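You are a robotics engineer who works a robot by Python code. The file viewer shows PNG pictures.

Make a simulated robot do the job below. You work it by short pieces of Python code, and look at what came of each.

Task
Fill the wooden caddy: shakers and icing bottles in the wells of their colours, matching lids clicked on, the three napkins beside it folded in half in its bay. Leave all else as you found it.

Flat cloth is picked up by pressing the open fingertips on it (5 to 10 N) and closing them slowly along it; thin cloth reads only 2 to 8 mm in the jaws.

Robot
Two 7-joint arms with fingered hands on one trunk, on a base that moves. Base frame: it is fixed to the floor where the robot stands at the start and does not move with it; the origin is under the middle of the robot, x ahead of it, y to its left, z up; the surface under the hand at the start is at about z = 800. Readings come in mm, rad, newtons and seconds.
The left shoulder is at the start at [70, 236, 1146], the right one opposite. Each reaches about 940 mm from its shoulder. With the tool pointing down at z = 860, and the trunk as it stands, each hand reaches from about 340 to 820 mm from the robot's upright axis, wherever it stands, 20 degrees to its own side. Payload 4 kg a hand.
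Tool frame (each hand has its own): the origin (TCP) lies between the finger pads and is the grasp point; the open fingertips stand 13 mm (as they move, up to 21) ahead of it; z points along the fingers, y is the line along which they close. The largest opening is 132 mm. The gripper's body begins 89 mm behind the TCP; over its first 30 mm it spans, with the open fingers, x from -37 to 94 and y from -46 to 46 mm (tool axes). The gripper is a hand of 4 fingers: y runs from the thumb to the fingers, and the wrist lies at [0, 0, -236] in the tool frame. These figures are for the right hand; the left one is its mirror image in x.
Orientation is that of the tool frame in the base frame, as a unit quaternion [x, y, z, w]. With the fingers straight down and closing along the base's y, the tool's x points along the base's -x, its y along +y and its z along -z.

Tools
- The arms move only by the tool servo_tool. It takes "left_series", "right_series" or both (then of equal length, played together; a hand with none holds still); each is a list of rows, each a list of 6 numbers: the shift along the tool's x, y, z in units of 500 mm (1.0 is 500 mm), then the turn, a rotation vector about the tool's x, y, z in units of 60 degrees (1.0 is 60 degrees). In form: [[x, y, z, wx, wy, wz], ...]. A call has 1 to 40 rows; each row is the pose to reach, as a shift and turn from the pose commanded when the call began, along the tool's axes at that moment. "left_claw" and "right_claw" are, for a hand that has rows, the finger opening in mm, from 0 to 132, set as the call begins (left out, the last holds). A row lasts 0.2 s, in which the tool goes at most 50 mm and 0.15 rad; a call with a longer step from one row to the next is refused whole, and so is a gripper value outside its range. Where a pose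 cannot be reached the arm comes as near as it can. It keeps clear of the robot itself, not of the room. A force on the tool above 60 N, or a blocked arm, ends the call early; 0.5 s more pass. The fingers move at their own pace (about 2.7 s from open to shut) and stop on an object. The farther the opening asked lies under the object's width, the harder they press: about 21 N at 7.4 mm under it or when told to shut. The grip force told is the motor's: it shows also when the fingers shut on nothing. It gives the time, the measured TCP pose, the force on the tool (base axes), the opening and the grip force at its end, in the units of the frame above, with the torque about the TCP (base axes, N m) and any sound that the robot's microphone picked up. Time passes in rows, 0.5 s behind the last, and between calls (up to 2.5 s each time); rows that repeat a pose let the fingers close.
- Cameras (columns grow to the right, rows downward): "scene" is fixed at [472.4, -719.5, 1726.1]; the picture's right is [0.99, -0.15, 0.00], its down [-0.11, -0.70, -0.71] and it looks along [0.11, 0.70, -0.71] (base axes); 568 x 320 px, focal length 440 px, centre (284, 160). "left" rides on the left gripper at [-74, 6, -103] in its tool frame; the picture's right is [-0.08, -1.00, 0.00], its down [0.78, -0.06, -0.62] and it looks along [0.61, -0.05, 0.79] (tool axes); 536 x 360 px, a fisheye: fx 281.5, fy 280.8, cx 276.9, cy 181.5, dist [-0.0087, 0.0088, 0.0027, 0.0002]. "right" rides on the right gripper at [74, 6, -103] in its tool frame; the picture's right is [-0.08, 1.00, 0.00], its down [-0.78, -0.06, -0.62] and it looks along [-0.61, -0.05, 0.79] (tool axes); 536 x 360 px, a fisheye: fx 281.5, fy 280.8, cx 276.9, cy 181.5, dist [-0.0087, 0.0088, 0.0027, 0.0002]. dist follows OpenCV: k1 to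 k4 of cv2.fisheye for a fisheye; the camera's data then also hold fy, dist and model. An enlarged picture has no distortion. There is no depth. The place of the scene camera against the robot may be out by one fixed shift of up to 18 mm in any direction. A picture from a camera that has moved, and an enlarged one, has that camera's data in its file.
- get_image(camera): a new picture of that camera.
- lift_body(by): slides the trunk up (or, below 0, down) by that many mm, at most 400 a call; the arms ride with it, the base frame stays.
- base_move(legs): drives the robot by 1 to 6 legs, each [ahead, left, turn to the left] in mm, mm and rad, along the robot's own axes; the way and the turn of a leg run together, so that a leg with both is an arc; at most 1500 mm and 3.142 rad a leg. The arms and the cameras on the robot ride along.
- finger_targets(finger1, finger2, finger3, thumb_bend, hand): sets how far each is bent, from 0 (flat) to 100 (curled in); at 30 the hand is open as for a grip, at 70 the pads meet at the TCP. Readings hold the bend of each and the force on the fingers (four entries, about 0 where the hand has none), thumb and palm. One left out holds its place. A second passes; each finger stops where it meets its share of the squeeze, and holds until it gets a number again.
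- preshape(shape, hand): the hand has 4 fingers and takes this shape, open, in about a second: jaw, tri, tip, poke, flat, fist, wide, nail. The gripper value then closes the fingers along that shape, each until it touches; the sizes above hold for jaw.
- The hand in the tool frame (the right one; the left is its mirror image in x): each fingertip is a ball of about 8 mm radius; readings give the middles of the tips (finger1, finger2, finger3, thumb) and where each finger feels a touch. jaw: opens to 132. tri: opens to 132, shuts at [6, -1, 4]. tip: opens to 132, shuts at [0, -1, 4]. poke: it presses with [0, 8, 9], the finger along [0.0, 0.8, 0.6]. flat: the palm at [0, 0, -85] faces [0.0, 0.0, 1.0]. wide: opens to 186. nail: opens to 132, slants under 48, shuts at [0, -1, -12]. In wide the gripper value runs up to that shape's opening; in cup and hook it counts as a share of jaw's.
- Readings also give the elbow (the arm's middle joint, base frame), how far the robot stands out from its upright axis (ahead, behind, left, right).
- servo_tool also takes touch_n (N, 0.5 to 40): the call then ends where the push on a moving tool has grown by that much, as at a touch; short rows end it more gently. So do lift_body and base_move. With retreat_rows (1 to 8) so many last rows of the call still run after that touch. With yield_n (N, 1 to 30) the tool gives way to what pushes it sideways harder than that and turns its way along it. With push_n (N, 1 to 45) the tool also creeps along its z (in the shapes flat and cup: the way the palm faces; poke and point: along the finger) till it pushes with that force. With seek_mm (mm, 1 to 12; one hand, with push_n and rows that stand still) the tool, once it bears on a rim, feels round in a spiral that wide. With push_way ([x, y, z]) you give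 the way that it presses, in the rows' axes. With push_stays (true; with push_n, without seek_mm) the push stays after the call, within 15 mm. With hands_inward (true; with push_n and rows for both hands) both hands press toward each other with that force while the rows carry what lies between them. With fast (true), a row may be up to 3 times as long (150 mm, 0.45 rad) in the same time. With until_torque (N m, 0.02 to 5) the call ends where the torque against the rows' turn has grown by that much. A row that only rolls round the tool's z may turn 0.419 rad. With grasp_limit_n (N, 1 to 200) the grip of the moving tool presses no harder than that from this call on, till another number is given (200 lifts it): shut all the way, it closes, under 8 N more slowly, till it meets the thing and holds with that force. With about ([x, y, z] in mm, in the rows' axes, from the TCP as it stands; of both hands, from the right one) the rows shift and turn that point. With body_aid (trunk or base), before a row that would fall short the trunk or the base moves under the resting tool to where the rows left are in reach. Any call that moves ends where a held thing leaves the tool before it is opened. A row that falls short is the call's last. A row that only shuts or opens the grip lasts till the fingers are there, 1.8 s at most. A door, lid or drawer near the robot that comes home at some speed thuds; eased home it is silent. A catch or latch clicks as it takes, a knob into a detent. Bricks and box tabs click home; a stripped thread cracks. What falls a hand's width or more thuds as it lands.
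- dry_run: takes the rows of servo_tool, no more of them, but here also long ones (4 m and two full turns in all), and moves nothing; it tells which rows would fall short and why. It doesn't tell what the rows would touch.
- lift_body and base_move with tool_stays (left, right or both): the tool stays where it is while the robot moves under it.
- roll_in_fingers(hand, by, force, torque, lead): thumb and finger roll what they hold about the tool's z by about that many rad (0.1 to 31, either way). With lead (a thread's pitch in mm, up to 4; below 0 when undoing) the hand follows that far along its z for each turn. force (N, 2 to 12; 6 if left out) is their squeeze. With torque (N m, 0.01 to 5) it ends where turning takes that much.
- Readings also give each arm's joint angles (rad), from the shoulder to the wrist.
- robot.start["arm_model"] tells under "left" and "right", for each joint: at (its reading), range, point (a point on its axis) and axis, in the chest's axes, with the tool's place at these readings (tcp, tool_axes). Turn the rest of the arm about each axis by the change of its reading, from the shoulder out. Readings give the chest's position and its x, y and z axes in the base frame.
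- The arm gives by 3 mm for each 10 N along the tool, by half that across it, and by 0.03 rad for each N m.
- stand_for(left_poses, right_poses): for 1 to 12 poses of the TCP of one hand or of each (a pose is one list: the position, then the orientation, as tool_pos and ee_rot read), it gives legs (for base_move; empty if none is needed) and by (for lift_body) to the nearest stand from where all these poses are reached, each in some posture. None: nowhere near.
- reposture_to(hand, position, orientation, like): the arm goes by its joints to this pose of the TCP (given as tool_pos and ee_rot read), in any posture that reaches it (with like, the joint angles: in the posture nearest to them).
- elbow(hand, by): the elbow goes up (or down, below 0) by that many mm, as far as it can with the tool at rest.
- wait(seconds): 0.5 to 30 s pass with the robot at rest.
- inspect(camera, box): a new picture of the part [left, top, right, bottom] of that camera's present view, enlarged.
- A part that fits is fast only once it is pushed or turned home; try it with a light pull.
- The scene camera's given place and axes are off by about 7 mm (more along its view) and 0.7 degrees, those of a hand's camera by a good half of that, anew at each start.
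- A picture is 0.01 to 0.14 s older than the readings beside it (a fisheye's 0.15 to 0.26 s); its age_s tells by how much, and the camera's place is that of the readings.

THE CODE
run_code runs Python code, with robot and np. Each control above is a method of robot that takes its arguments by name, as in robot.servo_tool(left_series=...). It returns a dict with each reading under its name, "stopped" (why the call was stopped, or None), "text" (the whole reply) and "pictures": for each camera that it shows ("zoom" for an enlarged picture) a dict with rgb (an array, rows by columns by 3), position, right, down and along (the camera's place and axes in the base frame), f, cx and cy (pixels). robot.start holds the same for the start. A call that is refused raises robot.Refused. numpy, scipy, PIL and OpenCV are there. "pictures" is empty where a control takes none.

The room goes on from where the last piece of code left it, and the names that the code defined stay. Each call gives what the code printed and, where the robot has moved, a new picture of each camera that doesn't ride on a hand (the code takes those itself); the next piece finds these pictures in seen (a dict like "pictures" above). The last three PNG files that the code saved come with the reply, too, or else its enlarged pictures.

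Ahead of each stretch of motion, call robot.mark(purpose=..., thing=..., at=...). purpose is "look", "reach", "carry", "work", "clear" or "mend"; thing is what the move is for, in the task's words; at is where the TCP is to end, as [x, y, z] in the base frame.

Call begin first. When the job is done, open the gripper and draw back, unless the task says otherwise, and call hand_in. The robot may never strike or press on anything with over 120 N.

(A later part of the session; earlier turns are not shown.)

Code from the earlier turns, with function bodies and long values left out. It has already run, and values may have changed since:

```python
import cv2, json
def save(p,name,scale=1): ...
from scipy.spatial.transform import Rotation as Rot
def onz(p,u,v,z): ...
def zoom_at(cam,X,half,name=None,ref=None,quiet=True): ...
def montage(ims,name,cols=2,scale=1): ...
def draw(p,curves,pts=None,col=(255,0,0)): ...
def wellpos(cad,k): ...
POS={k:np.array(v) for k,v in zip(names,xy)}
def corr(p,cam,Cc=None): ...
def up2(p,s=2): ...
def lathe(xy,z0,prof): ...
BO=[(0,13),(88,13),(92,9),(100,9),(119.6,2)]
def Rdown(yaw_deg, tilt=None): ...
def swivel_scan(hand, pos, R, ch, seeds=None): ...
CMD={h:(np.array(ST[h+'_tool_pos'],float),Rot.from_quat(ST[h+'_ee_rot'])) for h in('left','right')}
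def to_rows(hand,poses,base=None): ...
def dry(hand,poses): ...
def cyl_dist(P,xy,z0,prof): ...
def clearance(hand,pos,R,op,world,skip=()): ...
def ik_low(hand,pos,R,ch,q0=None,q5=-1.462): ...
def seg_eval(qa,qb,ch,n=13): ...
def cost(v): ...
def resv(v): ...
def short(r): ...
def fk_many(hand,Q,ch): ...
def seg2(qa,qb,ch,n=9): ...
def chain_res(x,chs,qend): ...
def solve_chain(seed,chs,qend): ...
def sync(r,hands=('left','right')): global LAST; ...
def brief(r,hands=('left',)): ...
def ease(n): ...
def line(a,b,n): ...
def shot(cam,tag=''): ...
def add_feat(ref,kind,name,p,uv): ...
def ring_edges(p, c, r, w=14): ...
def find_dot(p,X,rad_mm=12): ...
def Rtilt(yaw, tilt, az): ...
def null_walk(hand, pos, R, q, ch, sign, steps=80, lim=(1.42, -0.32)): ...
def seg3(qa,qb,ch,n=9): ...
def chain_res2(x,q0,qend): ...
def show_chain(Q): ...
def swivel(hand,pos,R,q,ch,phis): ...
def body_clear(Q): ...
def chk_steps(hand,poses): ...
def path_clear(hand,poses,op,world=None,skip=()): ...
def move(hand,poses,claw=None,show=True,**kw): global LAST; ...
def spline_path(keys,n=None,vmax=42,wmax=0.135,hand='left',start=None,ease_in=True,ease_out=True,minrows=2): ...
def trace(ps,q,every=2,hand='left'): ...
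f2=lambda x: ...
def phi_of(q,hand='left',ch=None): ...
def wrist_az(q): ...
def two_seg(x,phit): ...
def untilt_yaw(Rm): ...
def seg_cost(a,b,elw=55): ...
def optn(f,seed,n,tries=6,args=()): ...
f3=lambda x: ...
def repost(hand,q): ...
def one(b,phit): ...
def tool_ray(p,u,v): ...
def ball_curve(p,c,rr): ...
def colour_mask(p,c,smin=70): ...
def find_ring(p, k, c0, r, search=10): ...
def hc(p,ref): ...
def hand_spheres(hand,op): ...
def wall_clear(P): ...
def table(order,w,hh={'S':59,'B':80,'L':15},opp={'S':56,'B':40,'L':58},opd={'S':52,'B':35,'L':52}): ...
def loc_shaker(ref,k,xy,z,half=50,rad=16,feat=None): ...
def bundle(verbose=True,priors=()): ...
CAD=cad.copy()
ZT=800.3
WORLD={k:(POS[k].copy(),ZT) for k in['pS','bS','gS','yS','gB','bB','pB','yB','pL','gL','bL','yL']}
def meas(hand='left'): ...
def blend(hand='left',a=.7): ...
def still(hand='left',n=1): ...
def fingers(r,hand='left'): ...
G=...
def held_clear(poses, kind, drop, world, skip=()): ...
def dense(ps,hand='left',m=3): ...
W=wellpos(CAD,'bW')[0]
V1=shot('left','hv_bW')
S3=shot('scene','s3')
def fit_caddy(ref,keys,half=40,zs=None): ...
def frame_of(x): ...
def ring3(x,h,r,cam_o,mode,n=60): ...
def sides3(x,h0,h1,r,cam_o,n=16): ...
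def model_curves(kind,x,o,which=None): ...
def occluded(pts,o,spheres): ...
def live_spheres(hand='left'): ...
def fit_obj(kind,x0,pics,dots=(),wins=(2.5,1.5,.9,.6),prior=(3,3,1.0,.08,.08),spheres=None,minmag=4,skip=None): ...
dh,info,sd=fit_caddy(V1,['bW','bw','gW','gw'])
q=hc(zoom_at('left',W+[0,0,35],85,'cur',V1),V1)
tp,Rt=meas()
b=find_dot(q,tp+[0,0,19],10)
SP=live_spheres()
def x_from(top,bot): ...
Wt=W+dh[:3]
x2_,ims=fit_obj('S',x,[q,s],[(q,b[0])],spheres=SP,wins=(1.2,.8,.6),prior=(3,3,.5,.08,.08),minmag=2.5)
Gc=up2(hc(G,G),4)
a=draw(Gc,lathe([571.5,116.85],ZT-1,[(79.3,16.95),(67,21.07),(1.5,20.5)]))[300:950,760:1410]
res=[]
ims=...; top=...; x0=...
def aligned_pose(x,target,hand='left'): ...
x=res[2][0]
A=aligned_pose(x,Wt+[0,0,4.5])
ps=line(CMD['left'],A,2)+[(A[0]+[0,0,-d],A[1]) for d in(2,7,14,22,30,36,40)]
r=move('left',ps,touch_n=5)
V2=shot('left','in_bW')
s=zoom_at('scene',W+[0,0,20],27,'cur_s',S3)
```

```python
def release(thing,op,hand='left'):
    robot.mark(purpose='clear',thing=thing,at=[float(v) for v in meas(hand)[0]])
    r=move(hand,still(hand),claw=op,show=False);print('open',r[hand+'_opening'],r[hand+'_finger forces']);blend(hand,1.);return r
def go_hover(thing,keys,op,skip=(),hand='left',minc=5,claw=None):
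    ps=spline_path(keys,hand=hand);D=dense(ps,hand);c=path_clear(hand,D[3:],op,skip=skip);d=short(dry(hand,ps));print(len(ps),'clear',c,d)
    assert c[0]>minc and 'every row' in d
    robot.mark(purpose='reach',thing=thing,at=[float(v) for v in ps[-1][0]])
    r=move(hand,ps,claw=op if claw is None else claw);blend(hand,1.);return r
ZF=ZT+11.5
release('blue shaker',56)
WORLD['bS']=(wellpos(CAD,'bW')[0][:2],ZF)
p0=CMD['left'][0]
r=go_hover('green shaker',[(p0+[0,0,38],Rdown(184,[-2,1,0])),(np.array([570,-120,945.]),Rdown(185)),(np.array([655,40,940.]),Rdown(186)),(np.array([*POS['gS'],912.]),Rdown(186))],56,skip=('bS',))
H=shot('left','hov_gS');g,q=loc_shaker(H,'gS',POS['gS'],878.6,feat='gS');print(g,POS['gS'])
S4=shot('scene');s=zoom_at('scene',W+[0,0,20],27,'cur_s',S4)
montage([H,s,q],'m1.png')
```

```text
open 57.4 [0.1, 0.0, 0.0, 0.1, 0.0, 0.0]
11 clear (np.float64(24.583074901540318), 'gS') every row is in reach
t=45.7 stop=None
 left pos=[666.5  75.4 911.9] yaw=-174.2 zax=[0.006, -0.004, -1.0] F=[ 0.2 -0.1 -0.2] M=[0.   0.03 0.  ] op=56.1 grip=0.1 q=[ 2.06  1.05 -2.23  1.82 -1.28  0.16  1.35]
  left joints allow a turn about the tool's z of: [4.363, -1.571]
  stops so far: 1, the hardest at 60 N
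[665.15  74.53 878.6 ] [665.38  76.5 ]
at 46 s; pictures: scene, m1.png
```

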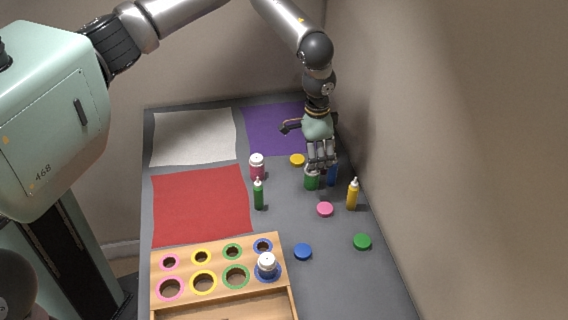

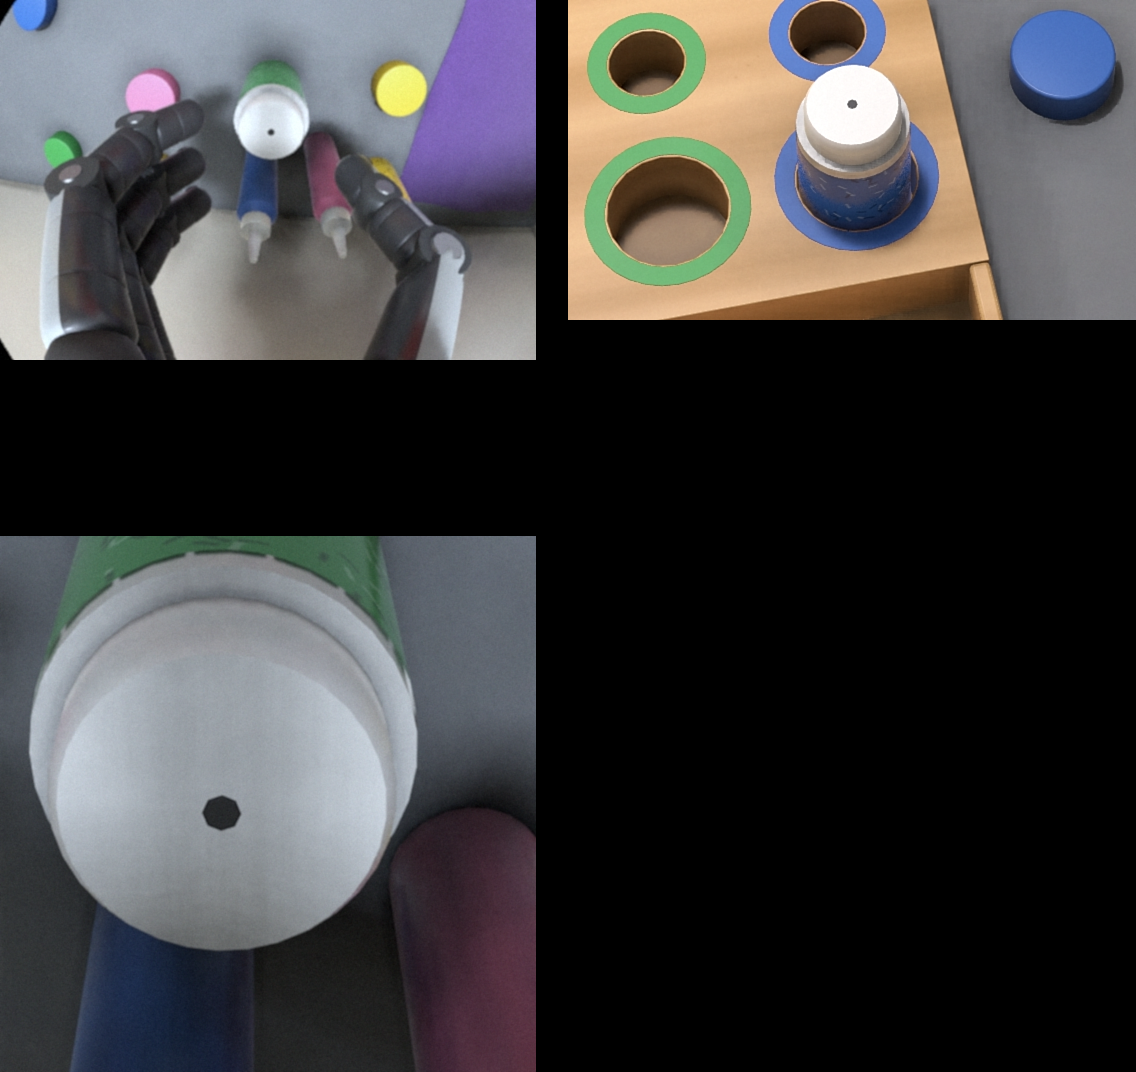

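```python
def Rg(yaw,lev=-1.8,lean=0): return Rdown(yaw)*Rot.from_euler('y',lean,degrees=True)*Rot.from_euler('x',lev,degrees=True)
def grasp_shaker(k,thing,g_prev,R,op=56,h=59,minc=4):
    H=shot('left');g,q=loc_shaker(H,k,g_prev,878.6);print('again',g);assert np.linalg.norm(g[:2]-g_prev[:2])<1
    GP=np.array([g[0],g[1],ZT+h-5])-R.apply([0,0,5]);ps=spline_path([(GP+[0,0,34],R),(GP,R)],vmax=18)
    c=path_clear('left',dense(ps),op,skip=(k,));print('clear',c);assert c[0]>minc
    robot.mark(purpose='reach',thing=thing,at=[float(v) for v in GP])
    r=move('left',ps);blend('left',1.)
    G=shot('left');g2,q=loc_shaker(G,k,g,878.6,half=70);print('at grasp',g2,r['left_finger forces'])
    assert r['stopped'] is None and np.linalg.norm(g2[:2]-g[:2])<3
    r=move('left',still(n=8),claw=0,grasp_limit_n=14);fingers(r);blend('left',1.)
    G=shot('left');g3,q=loc_shaker(G,k,g,878.6,half=70);print('closed',g3)
    return G,q
G,q=grasp_shaker('gS','green shaker',g,Rg(186))
montage([G,q],'m1.png')
```

```text
again [665.16  74.54 878.6 ]
clear (np.float64(25.520008336169752), 'pB')
t=47.2 stop=None
 left pos=[664.3  75.  859.5] yaw=-174.3 zax=[-0.001, -0.028, -1.0] F=[-0.1  0.1 -0.2] M=[-0.04 -0.03  0.  ] op=56.1 grip=0.1 q=[ 1.88  1.08 -2.17  1.79 -1.2   0.08  1.32]
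  left joints allow a turn about the tool's z of: [4.363, -1.745]
  stops so far: 1, the hardest at 60 N
at grasp [665.79  74.58 878.6 ] [0.1, 0.0, 0.0, 0.1, 0.1, 0.0]
t=50.1 stop=None
 left pos=[664.3  75.  858.9] yaw=-174.2 zax=[-0.001, -0.028, -1.0] F=[ 0.  -0.1 -0.3] M=[0.   0.03 0.  ] op=28.7 grip=12.3 q=[ 1.88  1.08 -2.17  1.79 -1.2   0.08  1.32]
  left_mean force: [-0.04, -0.12, 0.17]
  left_touch: [[-17.4, 11.2, 4.3], [1.2, 21.5, 5.4], [17.7, 9.8, 4.9], [-0.9, -20.7, 4.0]]
  right_mean force: [0.14, -0.18, 0.33]
  left joints allow a turn about the tool's z of: [4.363, -1.745]
  stops so far: 1, the hardest at 60 N
 tips [[-22.9, 14.1, 5.0], [-0.6, 27.3, 5.5], [23.6, 13.0, 5.4], [-0.5, -29.0, 2.8]] ff [3.7, 3.9, 3.0, 0.0, 10.1, 0.1]
closed [665.27  74.42 878.6 ]
at 50 s; pictures: scene, m1.png
```

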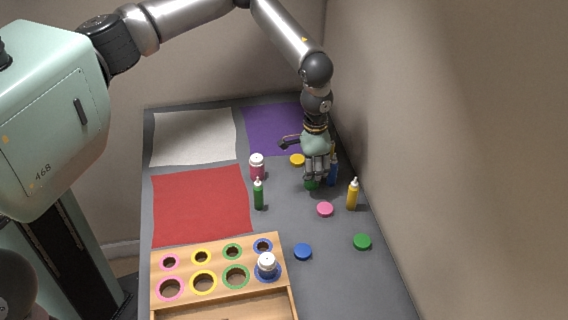

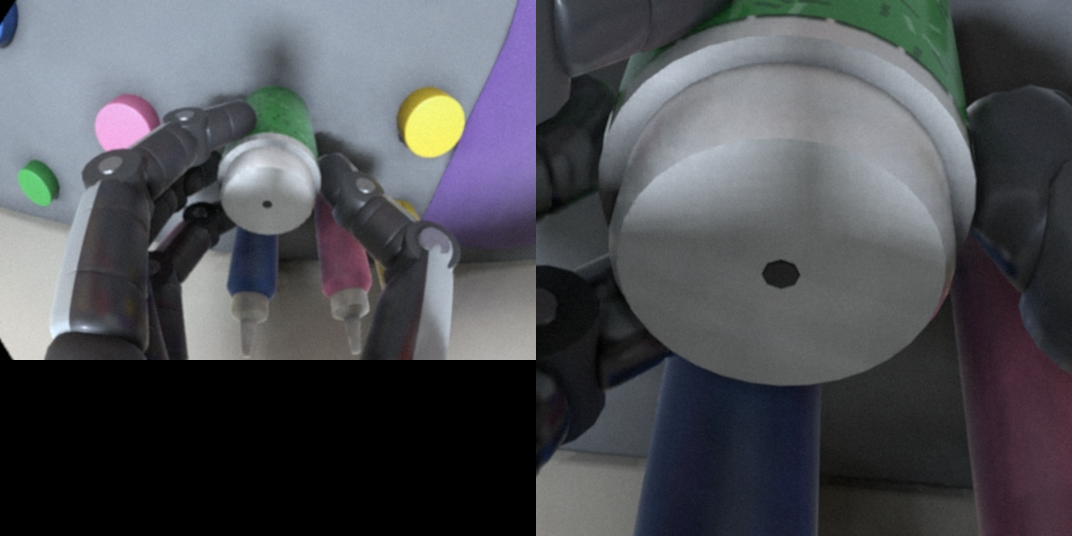

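```python
OFF=np.array([-4.5,1.9,-0.6])
def carry(k,thing,keys,drop,op,minc=6,hand='left'):
    ps=spline_path(keys,vmax=42,hand=hand);D=dense(ps,hand)
    c1=path_clear(hand,D,op,skip=(k,));c2=held_clear(D[2:],k[1],drop,WORLD,(k,));d=short(dry(hand,ps));print(len(ps),c1,c2,d)
    assert c1[0]>minc-3 and c2[0]>minc and 'every row' in d
    robot.mark(purpose='carry',thing=thing,at=[float(v) for v in ps[-1][0]])
    r=move(hand,ps);fingers(r,hand);blend(hand,1.);return r
def measure_shaker(wk,rings,drop):
    W=wellpos(CAD,wk)[0];V=shot('left');S=shot('scene')
    dh,info,sd=fit_caddy(V,rings);print('hand',dh,info,round(sd,2))
    ds,info,sd=fit_caddy(S,rings);print('scene',ds,info,round(sd,2))
    tp,Rt=meas();q=hc(zoom_at('left',W+dh[:3]+[0,0,35],85,None,V),V);b=find_dot(q,tp+[0,0,78.3-drop],10)
    s=corr(zoom_at('scene',W+[0,0,20],27,None,S),'scene');s['position']=s['position']+dh[:3]-ds[:3]
    SP=live_spheres();top=onz(q,*b[0],tp[2]+78.6-drop)
    x0=x_from(top,top-[0,0,79.3])
    x,ims=fit_obj('S',x0,[q,s],[(q,b[0])],spheres=SP,wins=(2.,1.2,.8,.5),prior=(3,3,1.5,.08,.08),minmag=2.0)
    Wt=W+dh[:3];print('foot-well',x[:3]-Wt,'tilt',np.degrees(x[3:]),'foot-tcp',x[:3]-tp)
    montage(ims,'m1.png',scale=1.3);return x,Wt
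p0,R0=CMD['left'];W=wellpos(CAD,'gW')[0];HV=W+OFF+[0,0,8+58.6]
r=carry('gS','green shaker',[(p0+[-1,-1,25],R0),(np.array([640,20,925.]),Rg(185)),(np.array([540,-80,938.]),Rg(184)),(np.array([452,-170,930.]),Rg(183)),(HV,Rg(183))],58.6,41)
x,Wt=measure_shaker('gW',['gW','gw','yW','yw','bw'],58.6)
```

```text
12 (np.float64(22.635544695983935), 'bB') (np.float64(7.399999999999977), 'caddy') every row is in reach
t=53.6 stop=None
 left pos=[ 438.3 -198.5  909.2] yaw=-177.1 zax=[0.001, -0.036, -0.999] F=[-0.1  0.  -0.9] M=[-0.01 -0.02 -0.01] op=28.1 grip=14.3 q=[ 1.88  0.32 -1.94  2.01 -1.18  0.13  2.25]
  left_touch: [[-17.5, 11.3, 4.6], [1.2, 20.7, 5.4], [18.1, 10.3, 4.6], [-0.3, -19.8, 4.1]]
  left joints allow a turn about the tool's z of: [5.411, -0.698]
  stops so far: 1, the hardest at 60 N
 tips [[-22.9, 14.1, 5.0], [-0.6, 27.3, 5.5], [23.6, 13.0, 5.4], [0.1, -27.5, 3.4]] ff [4.6, 4.7, 4.6, 0.0, 12.3, 0.1]
hand [-3.79  4.33 -0.38 -0.  ] [('gW', np.float64(0.57)), ('gw', np.float64(1.0)), ('yW', np.float64(0.55)), ('yw', np.float64(0.75))] 0.08
scene [-0.04 -0.   -0.03 -0.  ] [('gW', np.float64(0.58)), ('yW', np.float64(1.0)), ('yw', np.float64(0.95)), ('bw', np.float64(0.85))] 0.11
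foot-well [ 0.72 -2.59 10.03] tilt [ 0.68 -0.17] foot-tcp [  0.21  -0.1  -57.87]
at 54 s; pictures: scene, m1.png
```

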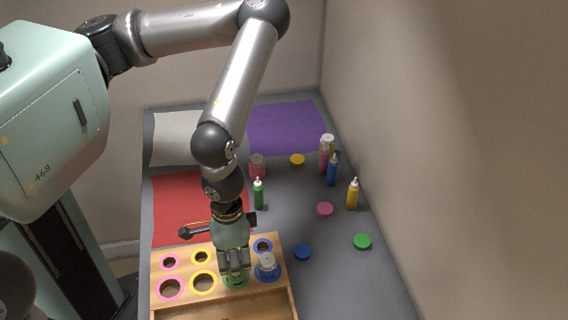

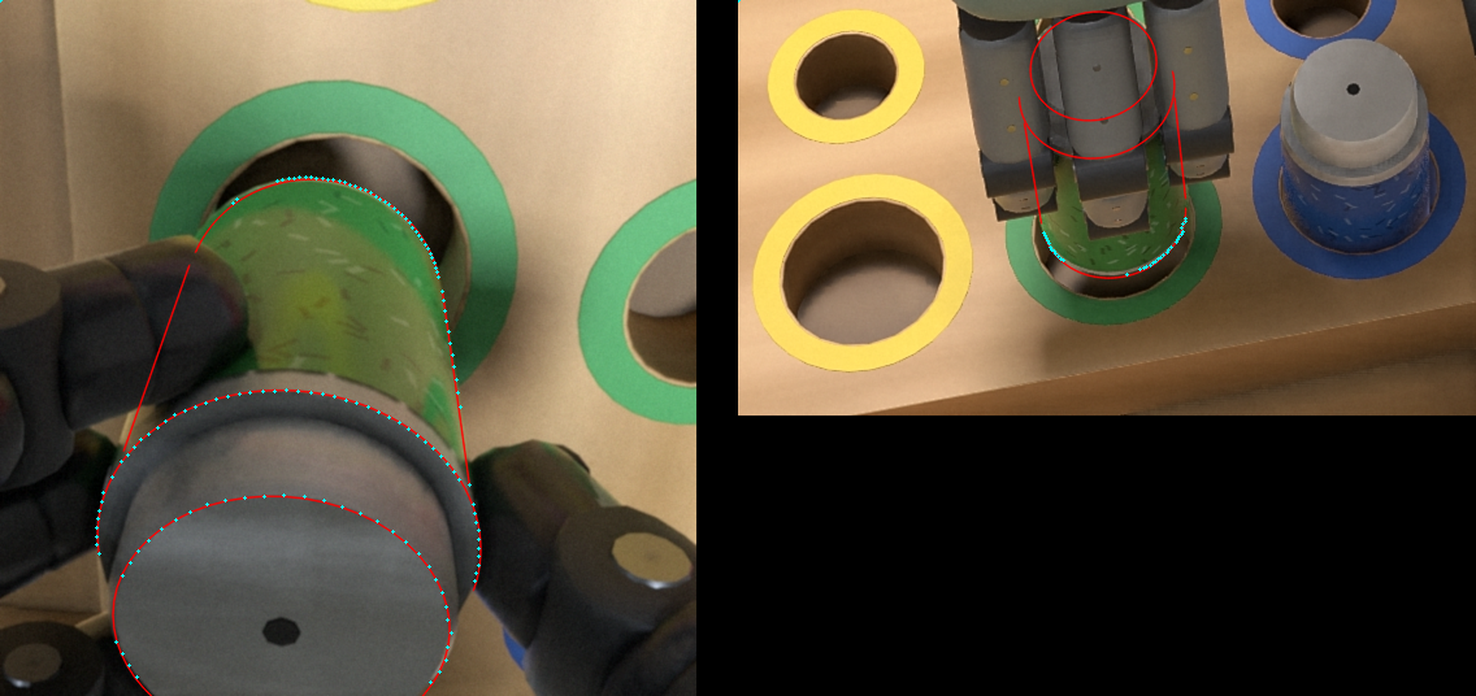

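```python
def insert(k,thing,x,Wt,wk,depth=29.7):
    A=aligned_pose(x,Wt+[0,0,5])
    ps=[A]+[(A[0]+[0,0,-d],A[1]) for d in(3,9,18,27,32,35,38)]
    robot.mark(purpose='carry',thing=thing,at=[float(v) for v in A[0]+[0,0,-5-depth]])
    r=move('left',ps,touch_n=5);d=A[0][2]-r['left_tool_pos'][2]-5;print('foot below rim',d)
    if d>depth-3: WORLD[k]=(wellpos(CAD,wk)[0][:2],ZF)
    return d
d=insert('gS','green shaker',x,Wt,'gW')
yw=list(range(30,226,15));print('        ',' '.join('%4d'%y for y in yw))
for lean in(-12,-6,0,6,12):
    print(lean,'\t',' '.join('%4d'%min(clearance('left',np.array([*POS['yS'],ZT+55+dz])-Rg(y,lean=lean).apply([0,0,5]),Rg(y,lean=lean),54,WORLD,('yS',))[0] for dz in(0,20,40,60)) for y in yw))
print(Rg(180,lean=10).apply([0,0,1]))
```

```text
t=56.3 stop=stopped in row 8 (left hand): the force on the tool changed by as much as was asked; the commanded pose now lies on the row's line, as far along as the tool got
 left pos=[ 437.9 -196.1  869.9] yaw=-177.0 zax=[0.001, -0.042, -0.999] F=[ 0.1 -0.2 -0.1] M=[0.03 0.04 0.01] op=28.4 grip=13.6 q=[ 1.8   0.32 -1.98  1.99 -1.14  0.04  2.22]
  left_touch: [[-17.9, 11.2, 5.1], [1.3, 20.9, 4.9], [18.1, 9.7, 5.4], [-0.9, -20.0, 4.3]]
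  left joints allow a turn about the tool's z of: [5.411, -0.873]
  stops so far: 1, the hardest at 60 N
  stopped in row 8 (left hand): the force on the tool changed by as much as was asked; the commanded pose now lies on the row's line, as far along as the tool got
foot below rim 29.264372043571143
           30   45   60   75   90  105  120  135  150  165  180  195  210  225
-12 	    4   12   12    3   -2   -4  -10  -14  -21  -25  -26  -23  -17   -8
-6 	   -7    2    9    1   -2   -2   -7  -11   -6   -5   -9   -4    1    0
0 	  -19   -7    6    0   -3   -1   -4  -10   -4   -6   -9   -8    4    4
6 	  -30  -16    1   -1   -3    0    0   -9   -5   -7   -9  -10    1    9
12 	  -40  -25   -9   -3   -3    0    1   -7   -6   -7   -8  -11   -3    9
[ 0.17 -0.03 -0.98]
at 56 s; pictures: scene
```

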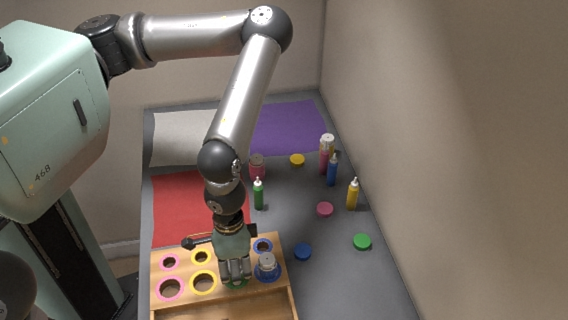

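```python
def gclear(k,y,lean,h,op,lev=-1.8,dzs=(0,20,40,60)):
    R=Rg(y,lev,lean);return min((clearance('left',np.array([*POS[k],ZT+h+dz])-R.apply([0,0,5]),R,op,WORLD,(k,)) for dz in dzs),key=lambda t:t[0])
for yw in(range(44,68,4),range(212,236,4)):
    print('\t',list(yw))
    for lean in((-12,-9,-6) if yw[0]<100 else(4,8,12)):
        print(lean,'\t',[(round(gclear('yS',y,lean,56,54)[0]),gclear('yS',y,lean,56,54)[1]) for y in yw])
V=shot('left');Hc=hc(H,H);print('wall foot from green hover',[(onz(Hc,u,v,ZT).round(),wall_clear(onz(Hc,u,v,ZT)).round()) for u,v in[(20,185),(290,215),(500,226)]])
save(H,'m1.png',2)
```

```text
[44, 48, 52, 56, 60, 64]
-12 	 [(12, 'wall'), (14, 'wall'), (17, 'wall'), (16, 'wall'), (13, 'wall'), (10, 'wall')]
-9 	 [(7, 'wall'), (10, 'wall'), (13, 'wall'), (14, 'wall'), (11, 'wall'), (8, 'wall')]
-6 	 [(1, 'wall'), (5, 'wall'), (8, 'wall'), (12, 'wall'), (10, 'wall'), (7, 'wall')]
	 [212, 216, 220, 224, 228, 232]
4 	 [(4, 'pB'), (8, 'pB'), (10, 'wall'), (8, 'wall'), (6, 'wall'), (4, 'wall')]
8 	 [(2, 'pB'), (6, 'pB'), (10, 'pB'), (11, 'wall'), (9, 'wall'), (7, 'wall')]
12 	 [(-1, 'pB'), (2, 'pB'), (6, 'pB'), (9, 'pB'), (12, 'wall'), (10, 'wall')]
wall foot from green hover [(array([ 825., -247.,  800.]), array([-1.])), (array([799., 116., 800.]), array([5.])), (array([781., 431., 800.]), array([6.]))]
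at 56 s; pictures: m1.png
```

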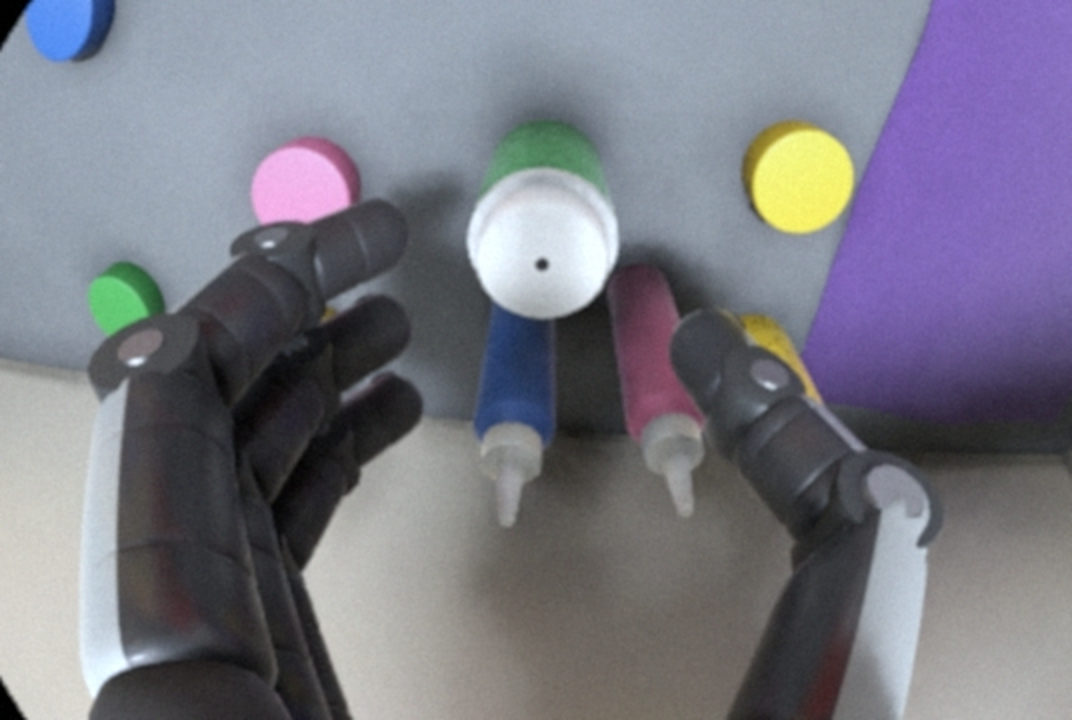

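```python
release('green shaker',54)
p0,R0=CMD['left'];RY=Rg(222,lean=7);GY=np.array([*POS['yS'],ZT+56])-RY.apply([0,0,5])
r=go_hover('yellow shaker',[(p0+[0,0,42],R0),(np.array([520,-80,965.]),Rg(195)),(np.array([660,110,975.]),Rg(215,lean=5)),(GY+[-7,0,90],RY),(GY+[-2,0,52],RY)],54,skip=('gS',))
H=shot('left','hov_yS');g,q=loc_shaker(H,'yS',POS['yS'],878.6,feat='yS');print(g,POS['yS'])
S4=shot('scene');s=zoom_at('scene',[*POS['yS'],920],45,'cur_s',S4)
Hc=up2(hc(H,H));ys=np.linspace(-100,520,30);wl=np.stack([782+(523-ys)*.0544,ys,ys*0+ZT],1)
montage([draw(Hc,[wl]+lathe(POS['pB'],ZT,BO)),s],'m1.png',cols=1)
```

```text
open 54.8 [0.0, 0.1, 0.0, 0.0, 0.0, 0.1]
16 clear (np.float64(13.508273230900727), 'wall') every row is in reach
t=62.3 stop=None
 left pos=[728.2 184.1 911.7] yaw=-138.1 zax=[0.109, 0.055, -0.992] F=[ 0.4  0.5 -0.7] M=[-0.07  0.07  0.  ] op=54.1 grip=0.1 q=[ 2.15  1.21 -2.35  1.68 -1.3   0.05  1.69]
  left joints allow a turn about the tool's z of: [4.712, -1.222]
  stops so far: 1, the hardest at 60 N
[732.81 181.26 878.6 ] [731.25 184.31]
at 62 s; pictures: scene, m1.png
```

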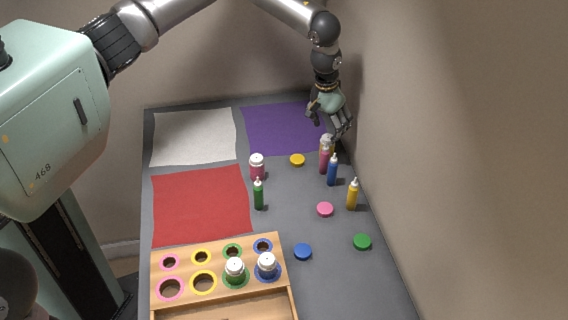

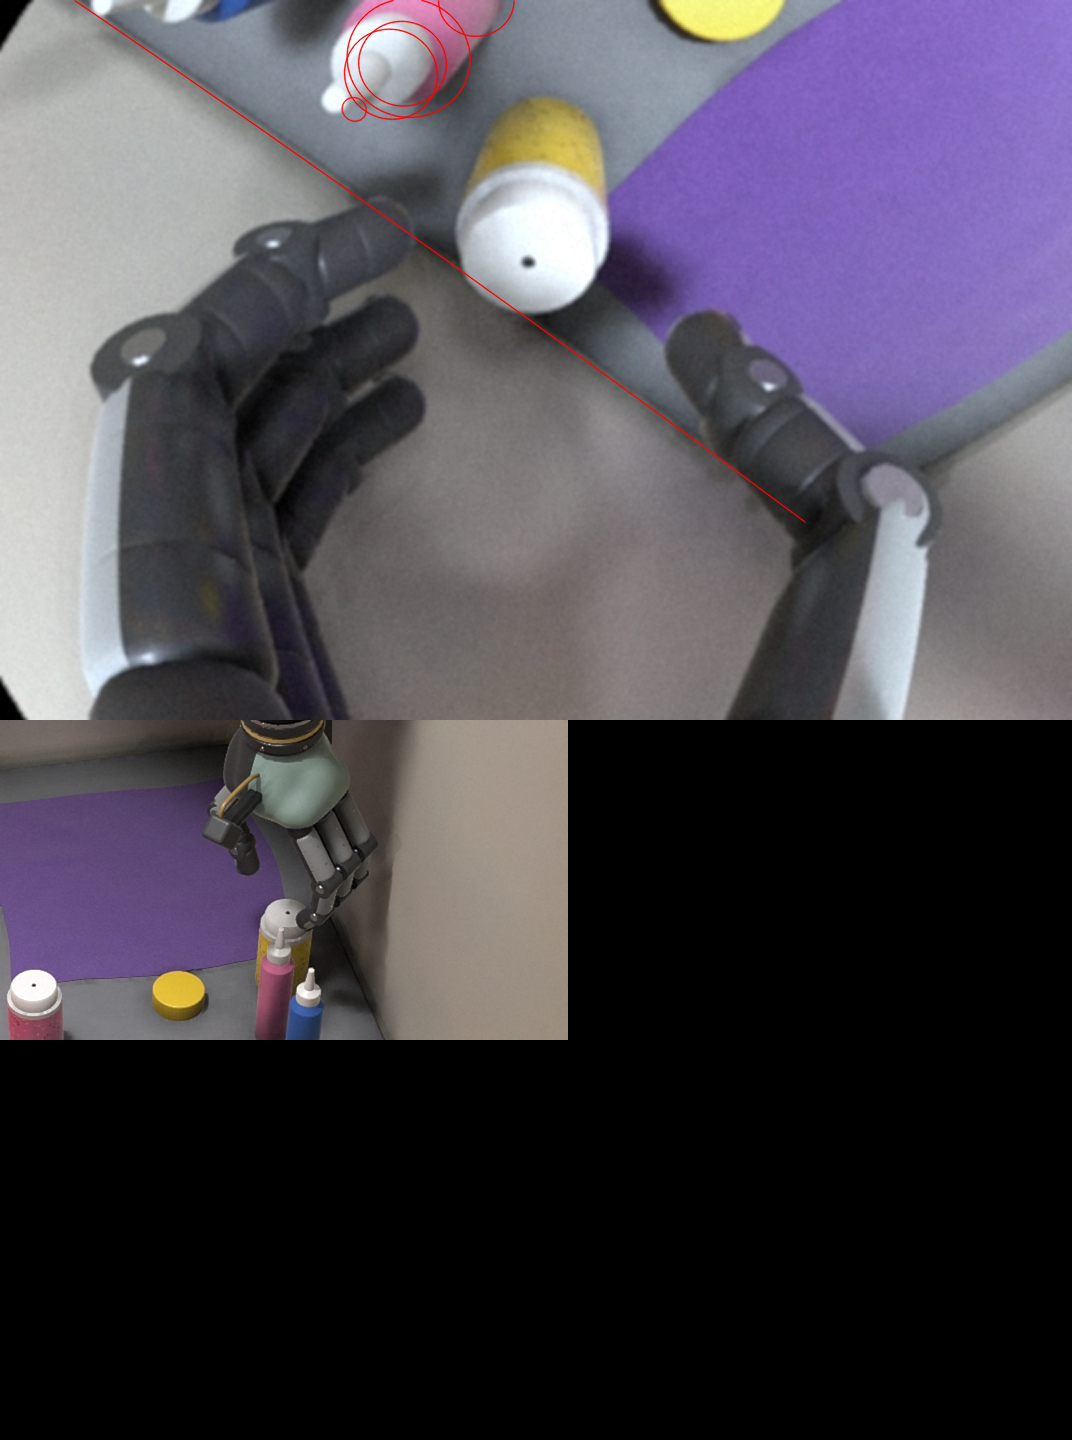

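```python
off=g[:2]-POS['yS'];Wsave=dict(WORLD)
for k in('pB','bB'): WORLD[k]=(WORLD[k][0]+off,ZT)
G,q=grasp_shaker('yS','yellow shaker',g,RY,op=54,h=61)
WORLD.update(Wsave)
montage([G,q],'m1.png')
```

```text
again [732.81 181.24 878.6 ]
clear (np.float64(10.120896396346097), 'wall')
t=63.7 stop=None
 left pos=[731.8 181.1 861.6] yaw=-138.1 zax=[0.108, 0.063, -0.992] F=[-0.1  0.4 -0.5] M=[-0.04 -0.01  0.01] op=54.1 grip=0.0 q=[ 1.94  1.2  -2.24  1.63 -1.22 -0.01  1.67]
  left joints allow a turn about the tool's z of: [4.712, -1.396]
  stops so far: 1, the hardest at 60 N
at grasp [731.38 181.48 878.6 ] [0.1, 0.0, 0.0, 0.1, 0.0, 0.1]
t=66.4 stop=None
 left pos=[731.9 181.1 861.8] yaw=-138.1 zax=[0.109, 0.061, -0.992] F=[ 0.8  0.3 -0.5] M=[-0.07  0.07  0.01] op=28.7 grip=10.3 q=[ 1.94  1.2  -2.24  1.63 -1.22 -0.01  1.67]
  left_mean force: [0.38, 0.26, -0.39]
  left_touch: [[-17.9, 8.9, 5.9], [-1.0, 19.9, 4.3], [18.1, 9.1, 5.1], [1.1, -21.9, 3.9]]
  right_mean force: [0.25, 0.08, 0.15]
  left joints allow a turn about the tool's z of: [4.712, -1.396]
  stops so far: 1, the hardest at 60 N
 tips [[-23.6, 12.2, 5.5], [0.4, 25.8, 5.0], [22.4, 13.1, 5.8], [0.3, -29.4, 3.3]] ff [3.8, 1.8, 5.3, 0.0, 9.7, 0.0]
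closed [733.62 183.71 878.6 ]
at 66 s; pictures: scene, m1.png
```

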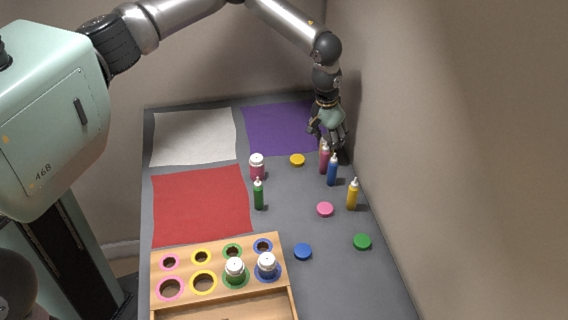

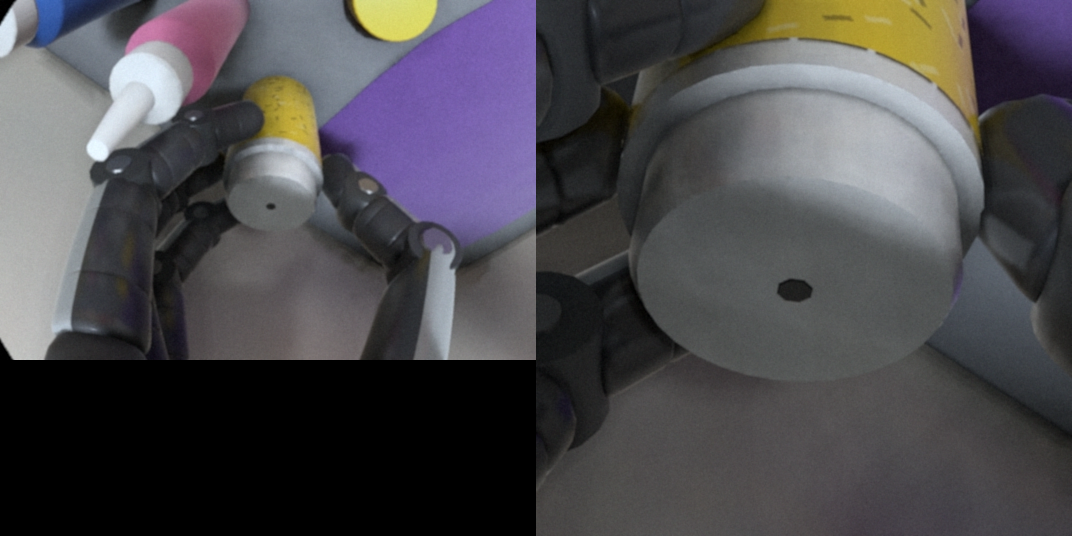

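```python
p0,R0=CMD['left'];W=wellpos(CAD,'yW')[0];OFF=np.array([-3.8,4.8,-0.5]);HV=W+OFF+[0,0,9+61]
r=carry('yS','yellow shaker',[(p0+[0,0,6],R0),(p0+[-4,3,45],R0),(np.array([665,175,950.]),Rg(216,lean=7)),(np.array([595,50,960.]),Rg(205,lean=7)),(np.array([500,-75,955.]),Rg(197,lean=7)),(np.array([385,-165,938.]),Rg(190,lean=7)),(HV,Rg(188,lean=7))],61,41)
x,Wt=measure_shaker('yW',['yW','yw','pW','pw','gw'],61)
```

```text
17 (np.float64(7.238516171129675), 'pB') (np.float64(8.499999999999886), 'caddy') every row is in reach
t=70.9 stop=None
 left pos=[ 365.7 -198.1  911. ] yaw=-172.4 zax=[0.123, -0.014, -0.992] F=[-0.3 -0.3 -0.9] M=[ 0.07 -0.04  0.01] op=27.1 grip=14.2 q=[ 1.97  0.08 -1.96  2.15 -1.16  0.07  2.69]
  left_touch: [[-18.6, 8.2, 5.5], [-0.7, 19.9, 4.4], [18.7, 8.7, 4.9], [1.4, -22.3, 4.2]]
  left joints allow a turn about the tool's z of: [5.76, -0.349]
  stops so far: 1, the hardest at 60 N
 tips [[-23.3, 11.2, 5.6], [0.4, 25.8, 5.0], [22.4, 13.1, 5.8], [-0.7, -27.7, 4.0]] ff [4.9, 3.6, 8.1, 0.1, 13.6, 0.1]
hand [-2.35  6.45 -0.69 -0.  ] [('yW', np.float64(0.6)), ('yw', np.float64(1.0)), ('pW', np.float64(0.49)), ('pw', np.float64(0.79))] 0.12
scene [-0.02  0.1  -0.17 -0.  ] [('yW', np.float64(0.22)), ('pW', np.float64(0.98)), ('pw', np.float64(0.63)), ('gw', np.float64(0.83))] 0.14
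foot-well [0.03 1.85 9.04] tilt [ 0.37 -0.29] foot-tcp [  1.54   1.62 -60.97]
at 71 s; pictures: scene, m1.png
```

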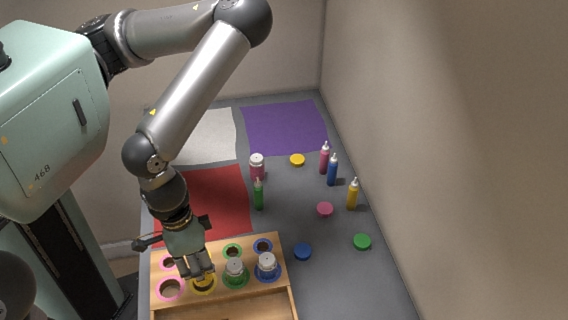

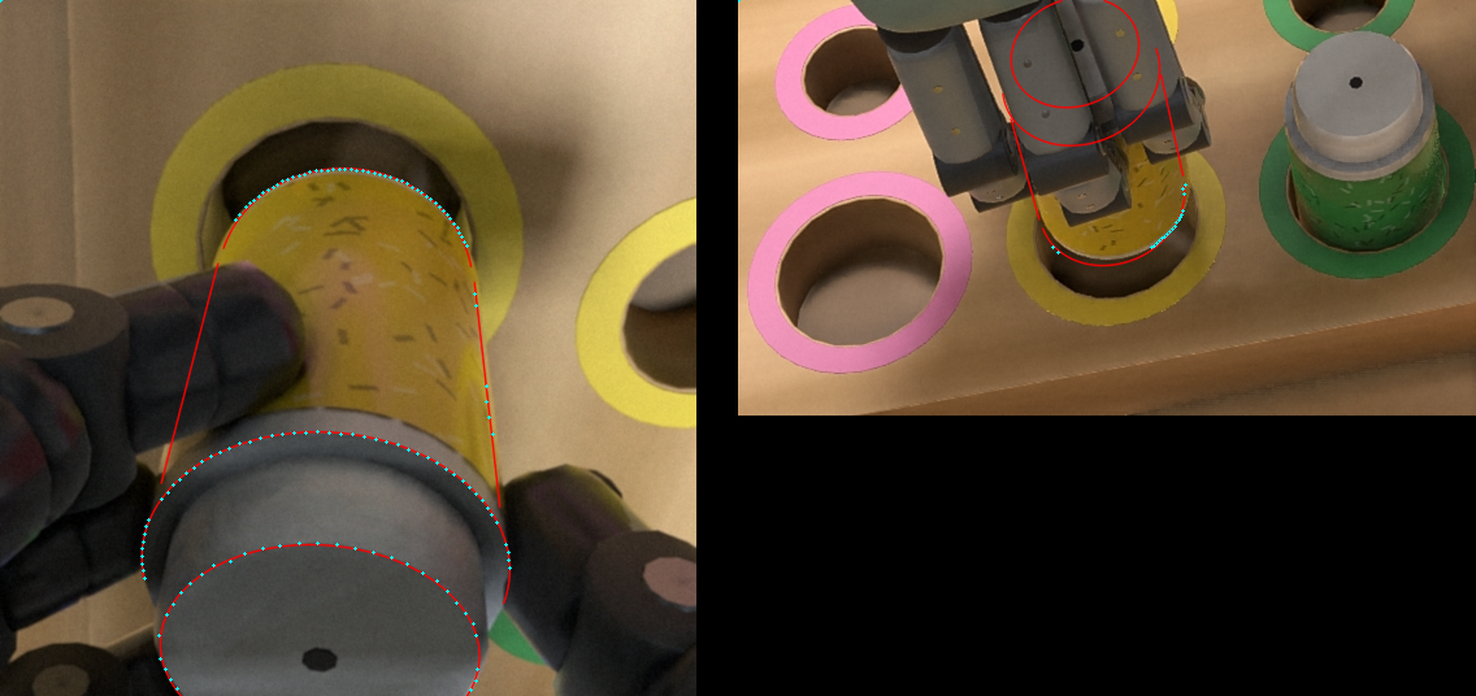

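```python
d=insert('yS','yellow shaker',x,Wt,'yW')
assert d>27
release('yellow shaker',56)
p0,R0=CMD['left'];RP=Rg(170)
r=go_hover('pink shaker',[(p0+[0,0,40],R0),(np.array([400,-90,950.]),Rg(182,lean=3)),(np.array([455,70,955.]),Rg(173)),(np.array([512,127,935.]),RP),(np.array([*POS['pS'],912.]),RP)],56,skip=('yS',))
H=shot('left','hov_pS');g,q=loc_shaker(H,'pS',POS['pS'],878.6,feat='pS');print(g,POS['pS'])
S4=shot('scene');s=zoom_at('scene',[405,-200,860],40,'cur_s',S4)
montage([H,s],'m1.png')
```

```text
t=73.6 stop=stopped in row 8 (left hand): the force on the tool changed by as much as was asked; the commanded pose now lies on the row's line, as far along as the tool got
 left pos=[ 365.8 -200.2  872.2] yaw=-172.4 zax=[0.121, -0.022, -0.992] F=[0.5 0.3 0.4] M=[-0.03  0.07 -0.01] op=27.1 grip=14.4 q=[ 1.9   0.05 -2.03  2.12 -1.12 -0.02  2.67]
  left_touch: [[-18.0, 8.2, 6.3], [-1.1, 19.9, 4.6], [18.6, 8.8, 5.5], [0.9, -21.9, 3.9]]
  left joints allow a turn about the tool's z of: [5.411, -0.349]
  stops so far: 1, the hardest at 60 N
  stopped in row 8 (left hand): the force on the tool changed by as much as was asked; the commanded pose now lies on the row's line, as far along as the tool got
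foot below rim 29.780343784753313
open 57.1 [0.0, 0.0, 0.0, 0.0, 0.0, 0.1]
12 clear (np.float64(23.937676805063713), 'pS') left hand would fall short: row 6, 7, 8, 9, 10, 11, 12 (row 6: joint 4 at its end (1 is at the shoulder); short by 26.0 mm and 0.017 rad; another posture of the arm reaches the last pose; with body_aid the robot looks for a place from which the rows are in reach)
Traceback (most recent call last):
  File "code79", line 6, in <module>
    r=go_hover('pink shaker',[(p0+[0,0,40],R0),(np.array([400,-90,950.]),Rg(182,lean=3)),(np.array([455,70,955.]),Rg(173)),(np.array([512,127,935.]),RP),(np.array([*POS['pS'],912.]),RP)],56,skip=('yS',))
  File "code71", line 7, in go_hover
    assert c[0]>minc and 'every row' in d
           ^^^^^^^^^^^^^^^^^^^^^^^^^^^^^^
AssertionError
at 76 s; pictures: scene
```

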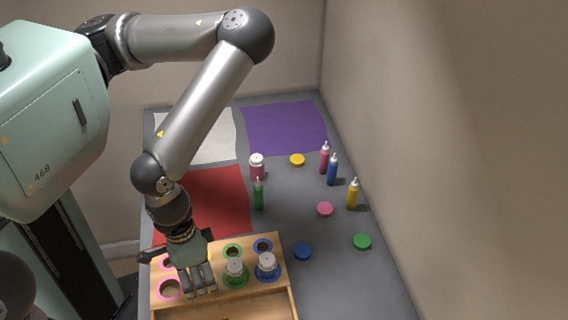

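```python
r=go_hover('pink shaker',[(p0+[0,0,40],R0),(np.array([440,-120,955.]),Rg(182,lean=2)),(np.array([520,10,965.]),Rg(175)),(np.array([526,110,945.]),RP),(np.array([*POS['pS'],912.]),RP)],56,skip=('yS',))
print(r['left_elbow'],wall_clear(np.array(r['left_elbow'])))
H=shot('left','hov_pS');g,q=loc_shaker(H,'pS',POS['pS'],878.6,feat='pS');print(g,POS['pS'])
S4=shot('scene');s=zoom_at('scene',[405,-200,860],40,'cur_s',S4)
montage([H,s],'m1.png')
```

```text
13 clear (np.float64(23.937676805063635), 'pS') every row is in reach
t=79.7 stop=None
 left pos=[520.7 129.  912.2] yaw=170.0 zax=[-0.009, -0.029, -1.0] F=[0.3 0.1 0.3] M=[-0.03  0.06  0.  ] op=57.1 grip=0.1 q=[ 2.28  1.41 -2.34  2.38 -1.42  0.04  1.28]
  left joints allow a turn about the tool's z of: [4.189, -1.571]
  stops so far: 1, the hardest at 60 N
[455.0, 412.2, 1261.2] [90.19]
[521.9  128.69 878.6 ] [521.48 129.38]
at 80 s; pictures: scene, m1.png
```

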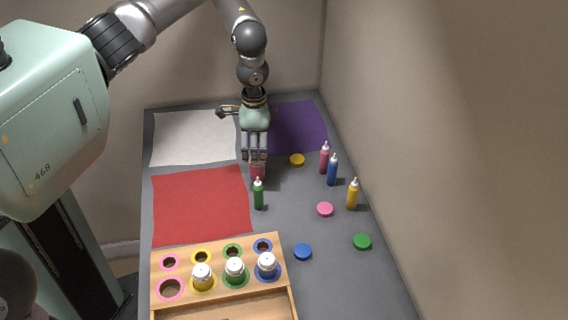

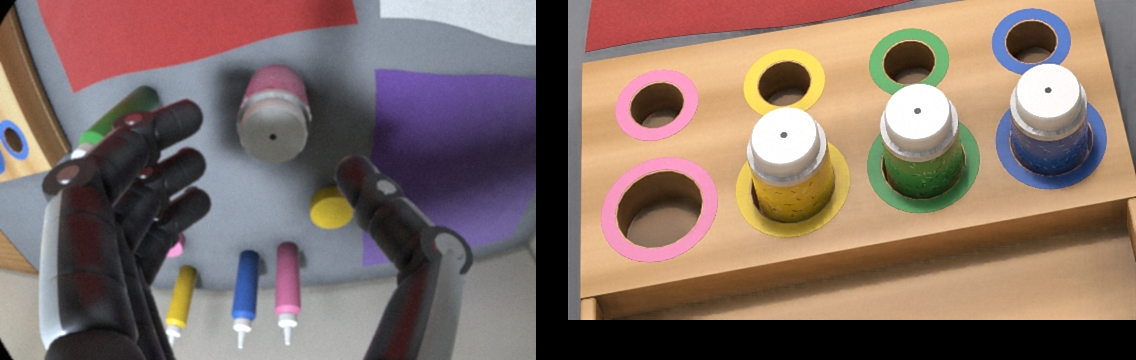

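```python
G,q=grasp_shaker('pS','pink shaker',g,RP)
p0,R0=CMD['left'];W=wellpos(CAD,'pW')[0];OFF=np.array([-1.,7.5,-0.7]);HV=W+OFF+[0,0,9+58.6]
r=carry('pS','pink shaker',[(p0+[0,0,6],R0),(p0+[2,-1,45],R0),(np.array([535,95,975.]),RP),(np.array([520,15,998.]),RP),(np.array([430,-95,985.]),RP),(np.array([320,-172,950.]),Rg(170)),(HV,Rg(170))],58.6,41)
x,Wt=measure_shaker('pW',['pW','pw','yw','gw'],58.6)
```

```text
again [521.93 128.71 878.6 ]
clear (np.float64(36.609852840897446), 'gB')
t=81.1 stop=None
 left pos=[522.1 129.3 859.7] yaw=170.0 zax=[-0.005, -0.03, -1.0] F=[0.2 0.1 0.3] M=[-0.03  0.03 -0.03] op=57.1 grip=0.1 q=[ 2.03  1.4  -2.29  2.32 -1.3  -0.11  1.23]
  left joints allow a turn about the tool's z of: [4.189, -1.745]
  stops so far: 1, the hardest at 60 N
at grasp [522.12 128.2  878.6 ] [0.0, 0.0, 0.1, 0.0, 0.0, 0.1]
t=84.0 stop=None
 left pos=[522.2 129.4 859.7] yaw=170.0 zax=[-0.003, -0.03, -1.0] F=[ 0.4 -0.2  0.3] M=[ 0.02  0.05 -0.01] op=30.0 grip=9.2 q=[ 2.04  1.4  -2.29  2.32 -1.3  -0.11  1.23]
  left_mean force: [0.23, -0.23, 0.45]
  left_touch: [[-17.6, 12.9, 4.8], [0.1, 20.7, 5.1], [17.0, 5.0, 5.9], [0.1, -20.8, 2.5]]
  right_mean force: [0.02, -0.02, 0.24]
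  left joints allow a turn about the tool's z of: [4.189, -1.745]
  stops so far: 1, the hardest at 60 N
 tips [[-22.6, 18.2, 5.4], [0.2, 27.3, 5.5], [22.5, 7.6, 4.7], [0.5, -29.9, 2.7]] ff [1.1, 0.7, 1.3, 0.0, 2.5, 0.0]
closed [521.65 130.79 878.6 ]
15 (np.float64(36.987498109889046), 'yS') (np.float64(8.299999999999955), 'caddy') every row is in reach
t=88.2 stop=None
 left pos=[ 297.5 -202.3  909.7] yaw=170.1 zax=[-0.007, -0.034, -0.999] F=[ 0.3  0.2 -0.9] M=[-0.04  0.03 -0.01] op=28.4 grip=13.9 q=[ 1.96  0.04 -1.91  2.2  -1.07  0.1   2.49]
  left_touch: [[-18.8, 12.3, 5.3], [-0.2, 19.6, 4.8], [17.8, 3.7, 5.0], [-0.3, -20.8, 2.7]]
  left joints allow a turn about the tool's z of: [5.585, -0.524]
  stops so far: 1, the hardest at 60 N
 tips [[-22.4, 16.9, 4.2], [-0.4, 25.5, 5.0], [23.4, 6.0, 4.5], [0.7, -28.4, 2.9]] ff [5.0, 4.4, 4.3, 0.0, 11.2, 0.0]
hand [-2.31  7.07 -1.27 -0.  ] [('pW', np.float64(0.55)), ('pw', np.float64(1.0)), ('yw', np.float64(0.42)), ('gw', np.float64(0.39))] 0.2
scene [-0.06 -0.01  0.01 -0.  ] [('pW', np.float64(0.64)), ('pw', np.float64(0.33)), ('yw', np.float64(0.83)), ('gw', np.float64(0.83))] 0.14
foot-well [ 0.86  0.26 11.26] tilt [-0.13 -0.89] foot-tcp [ -1.41   0.4  -58.03]
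at 88 s; pictures: scene, m1.png
```

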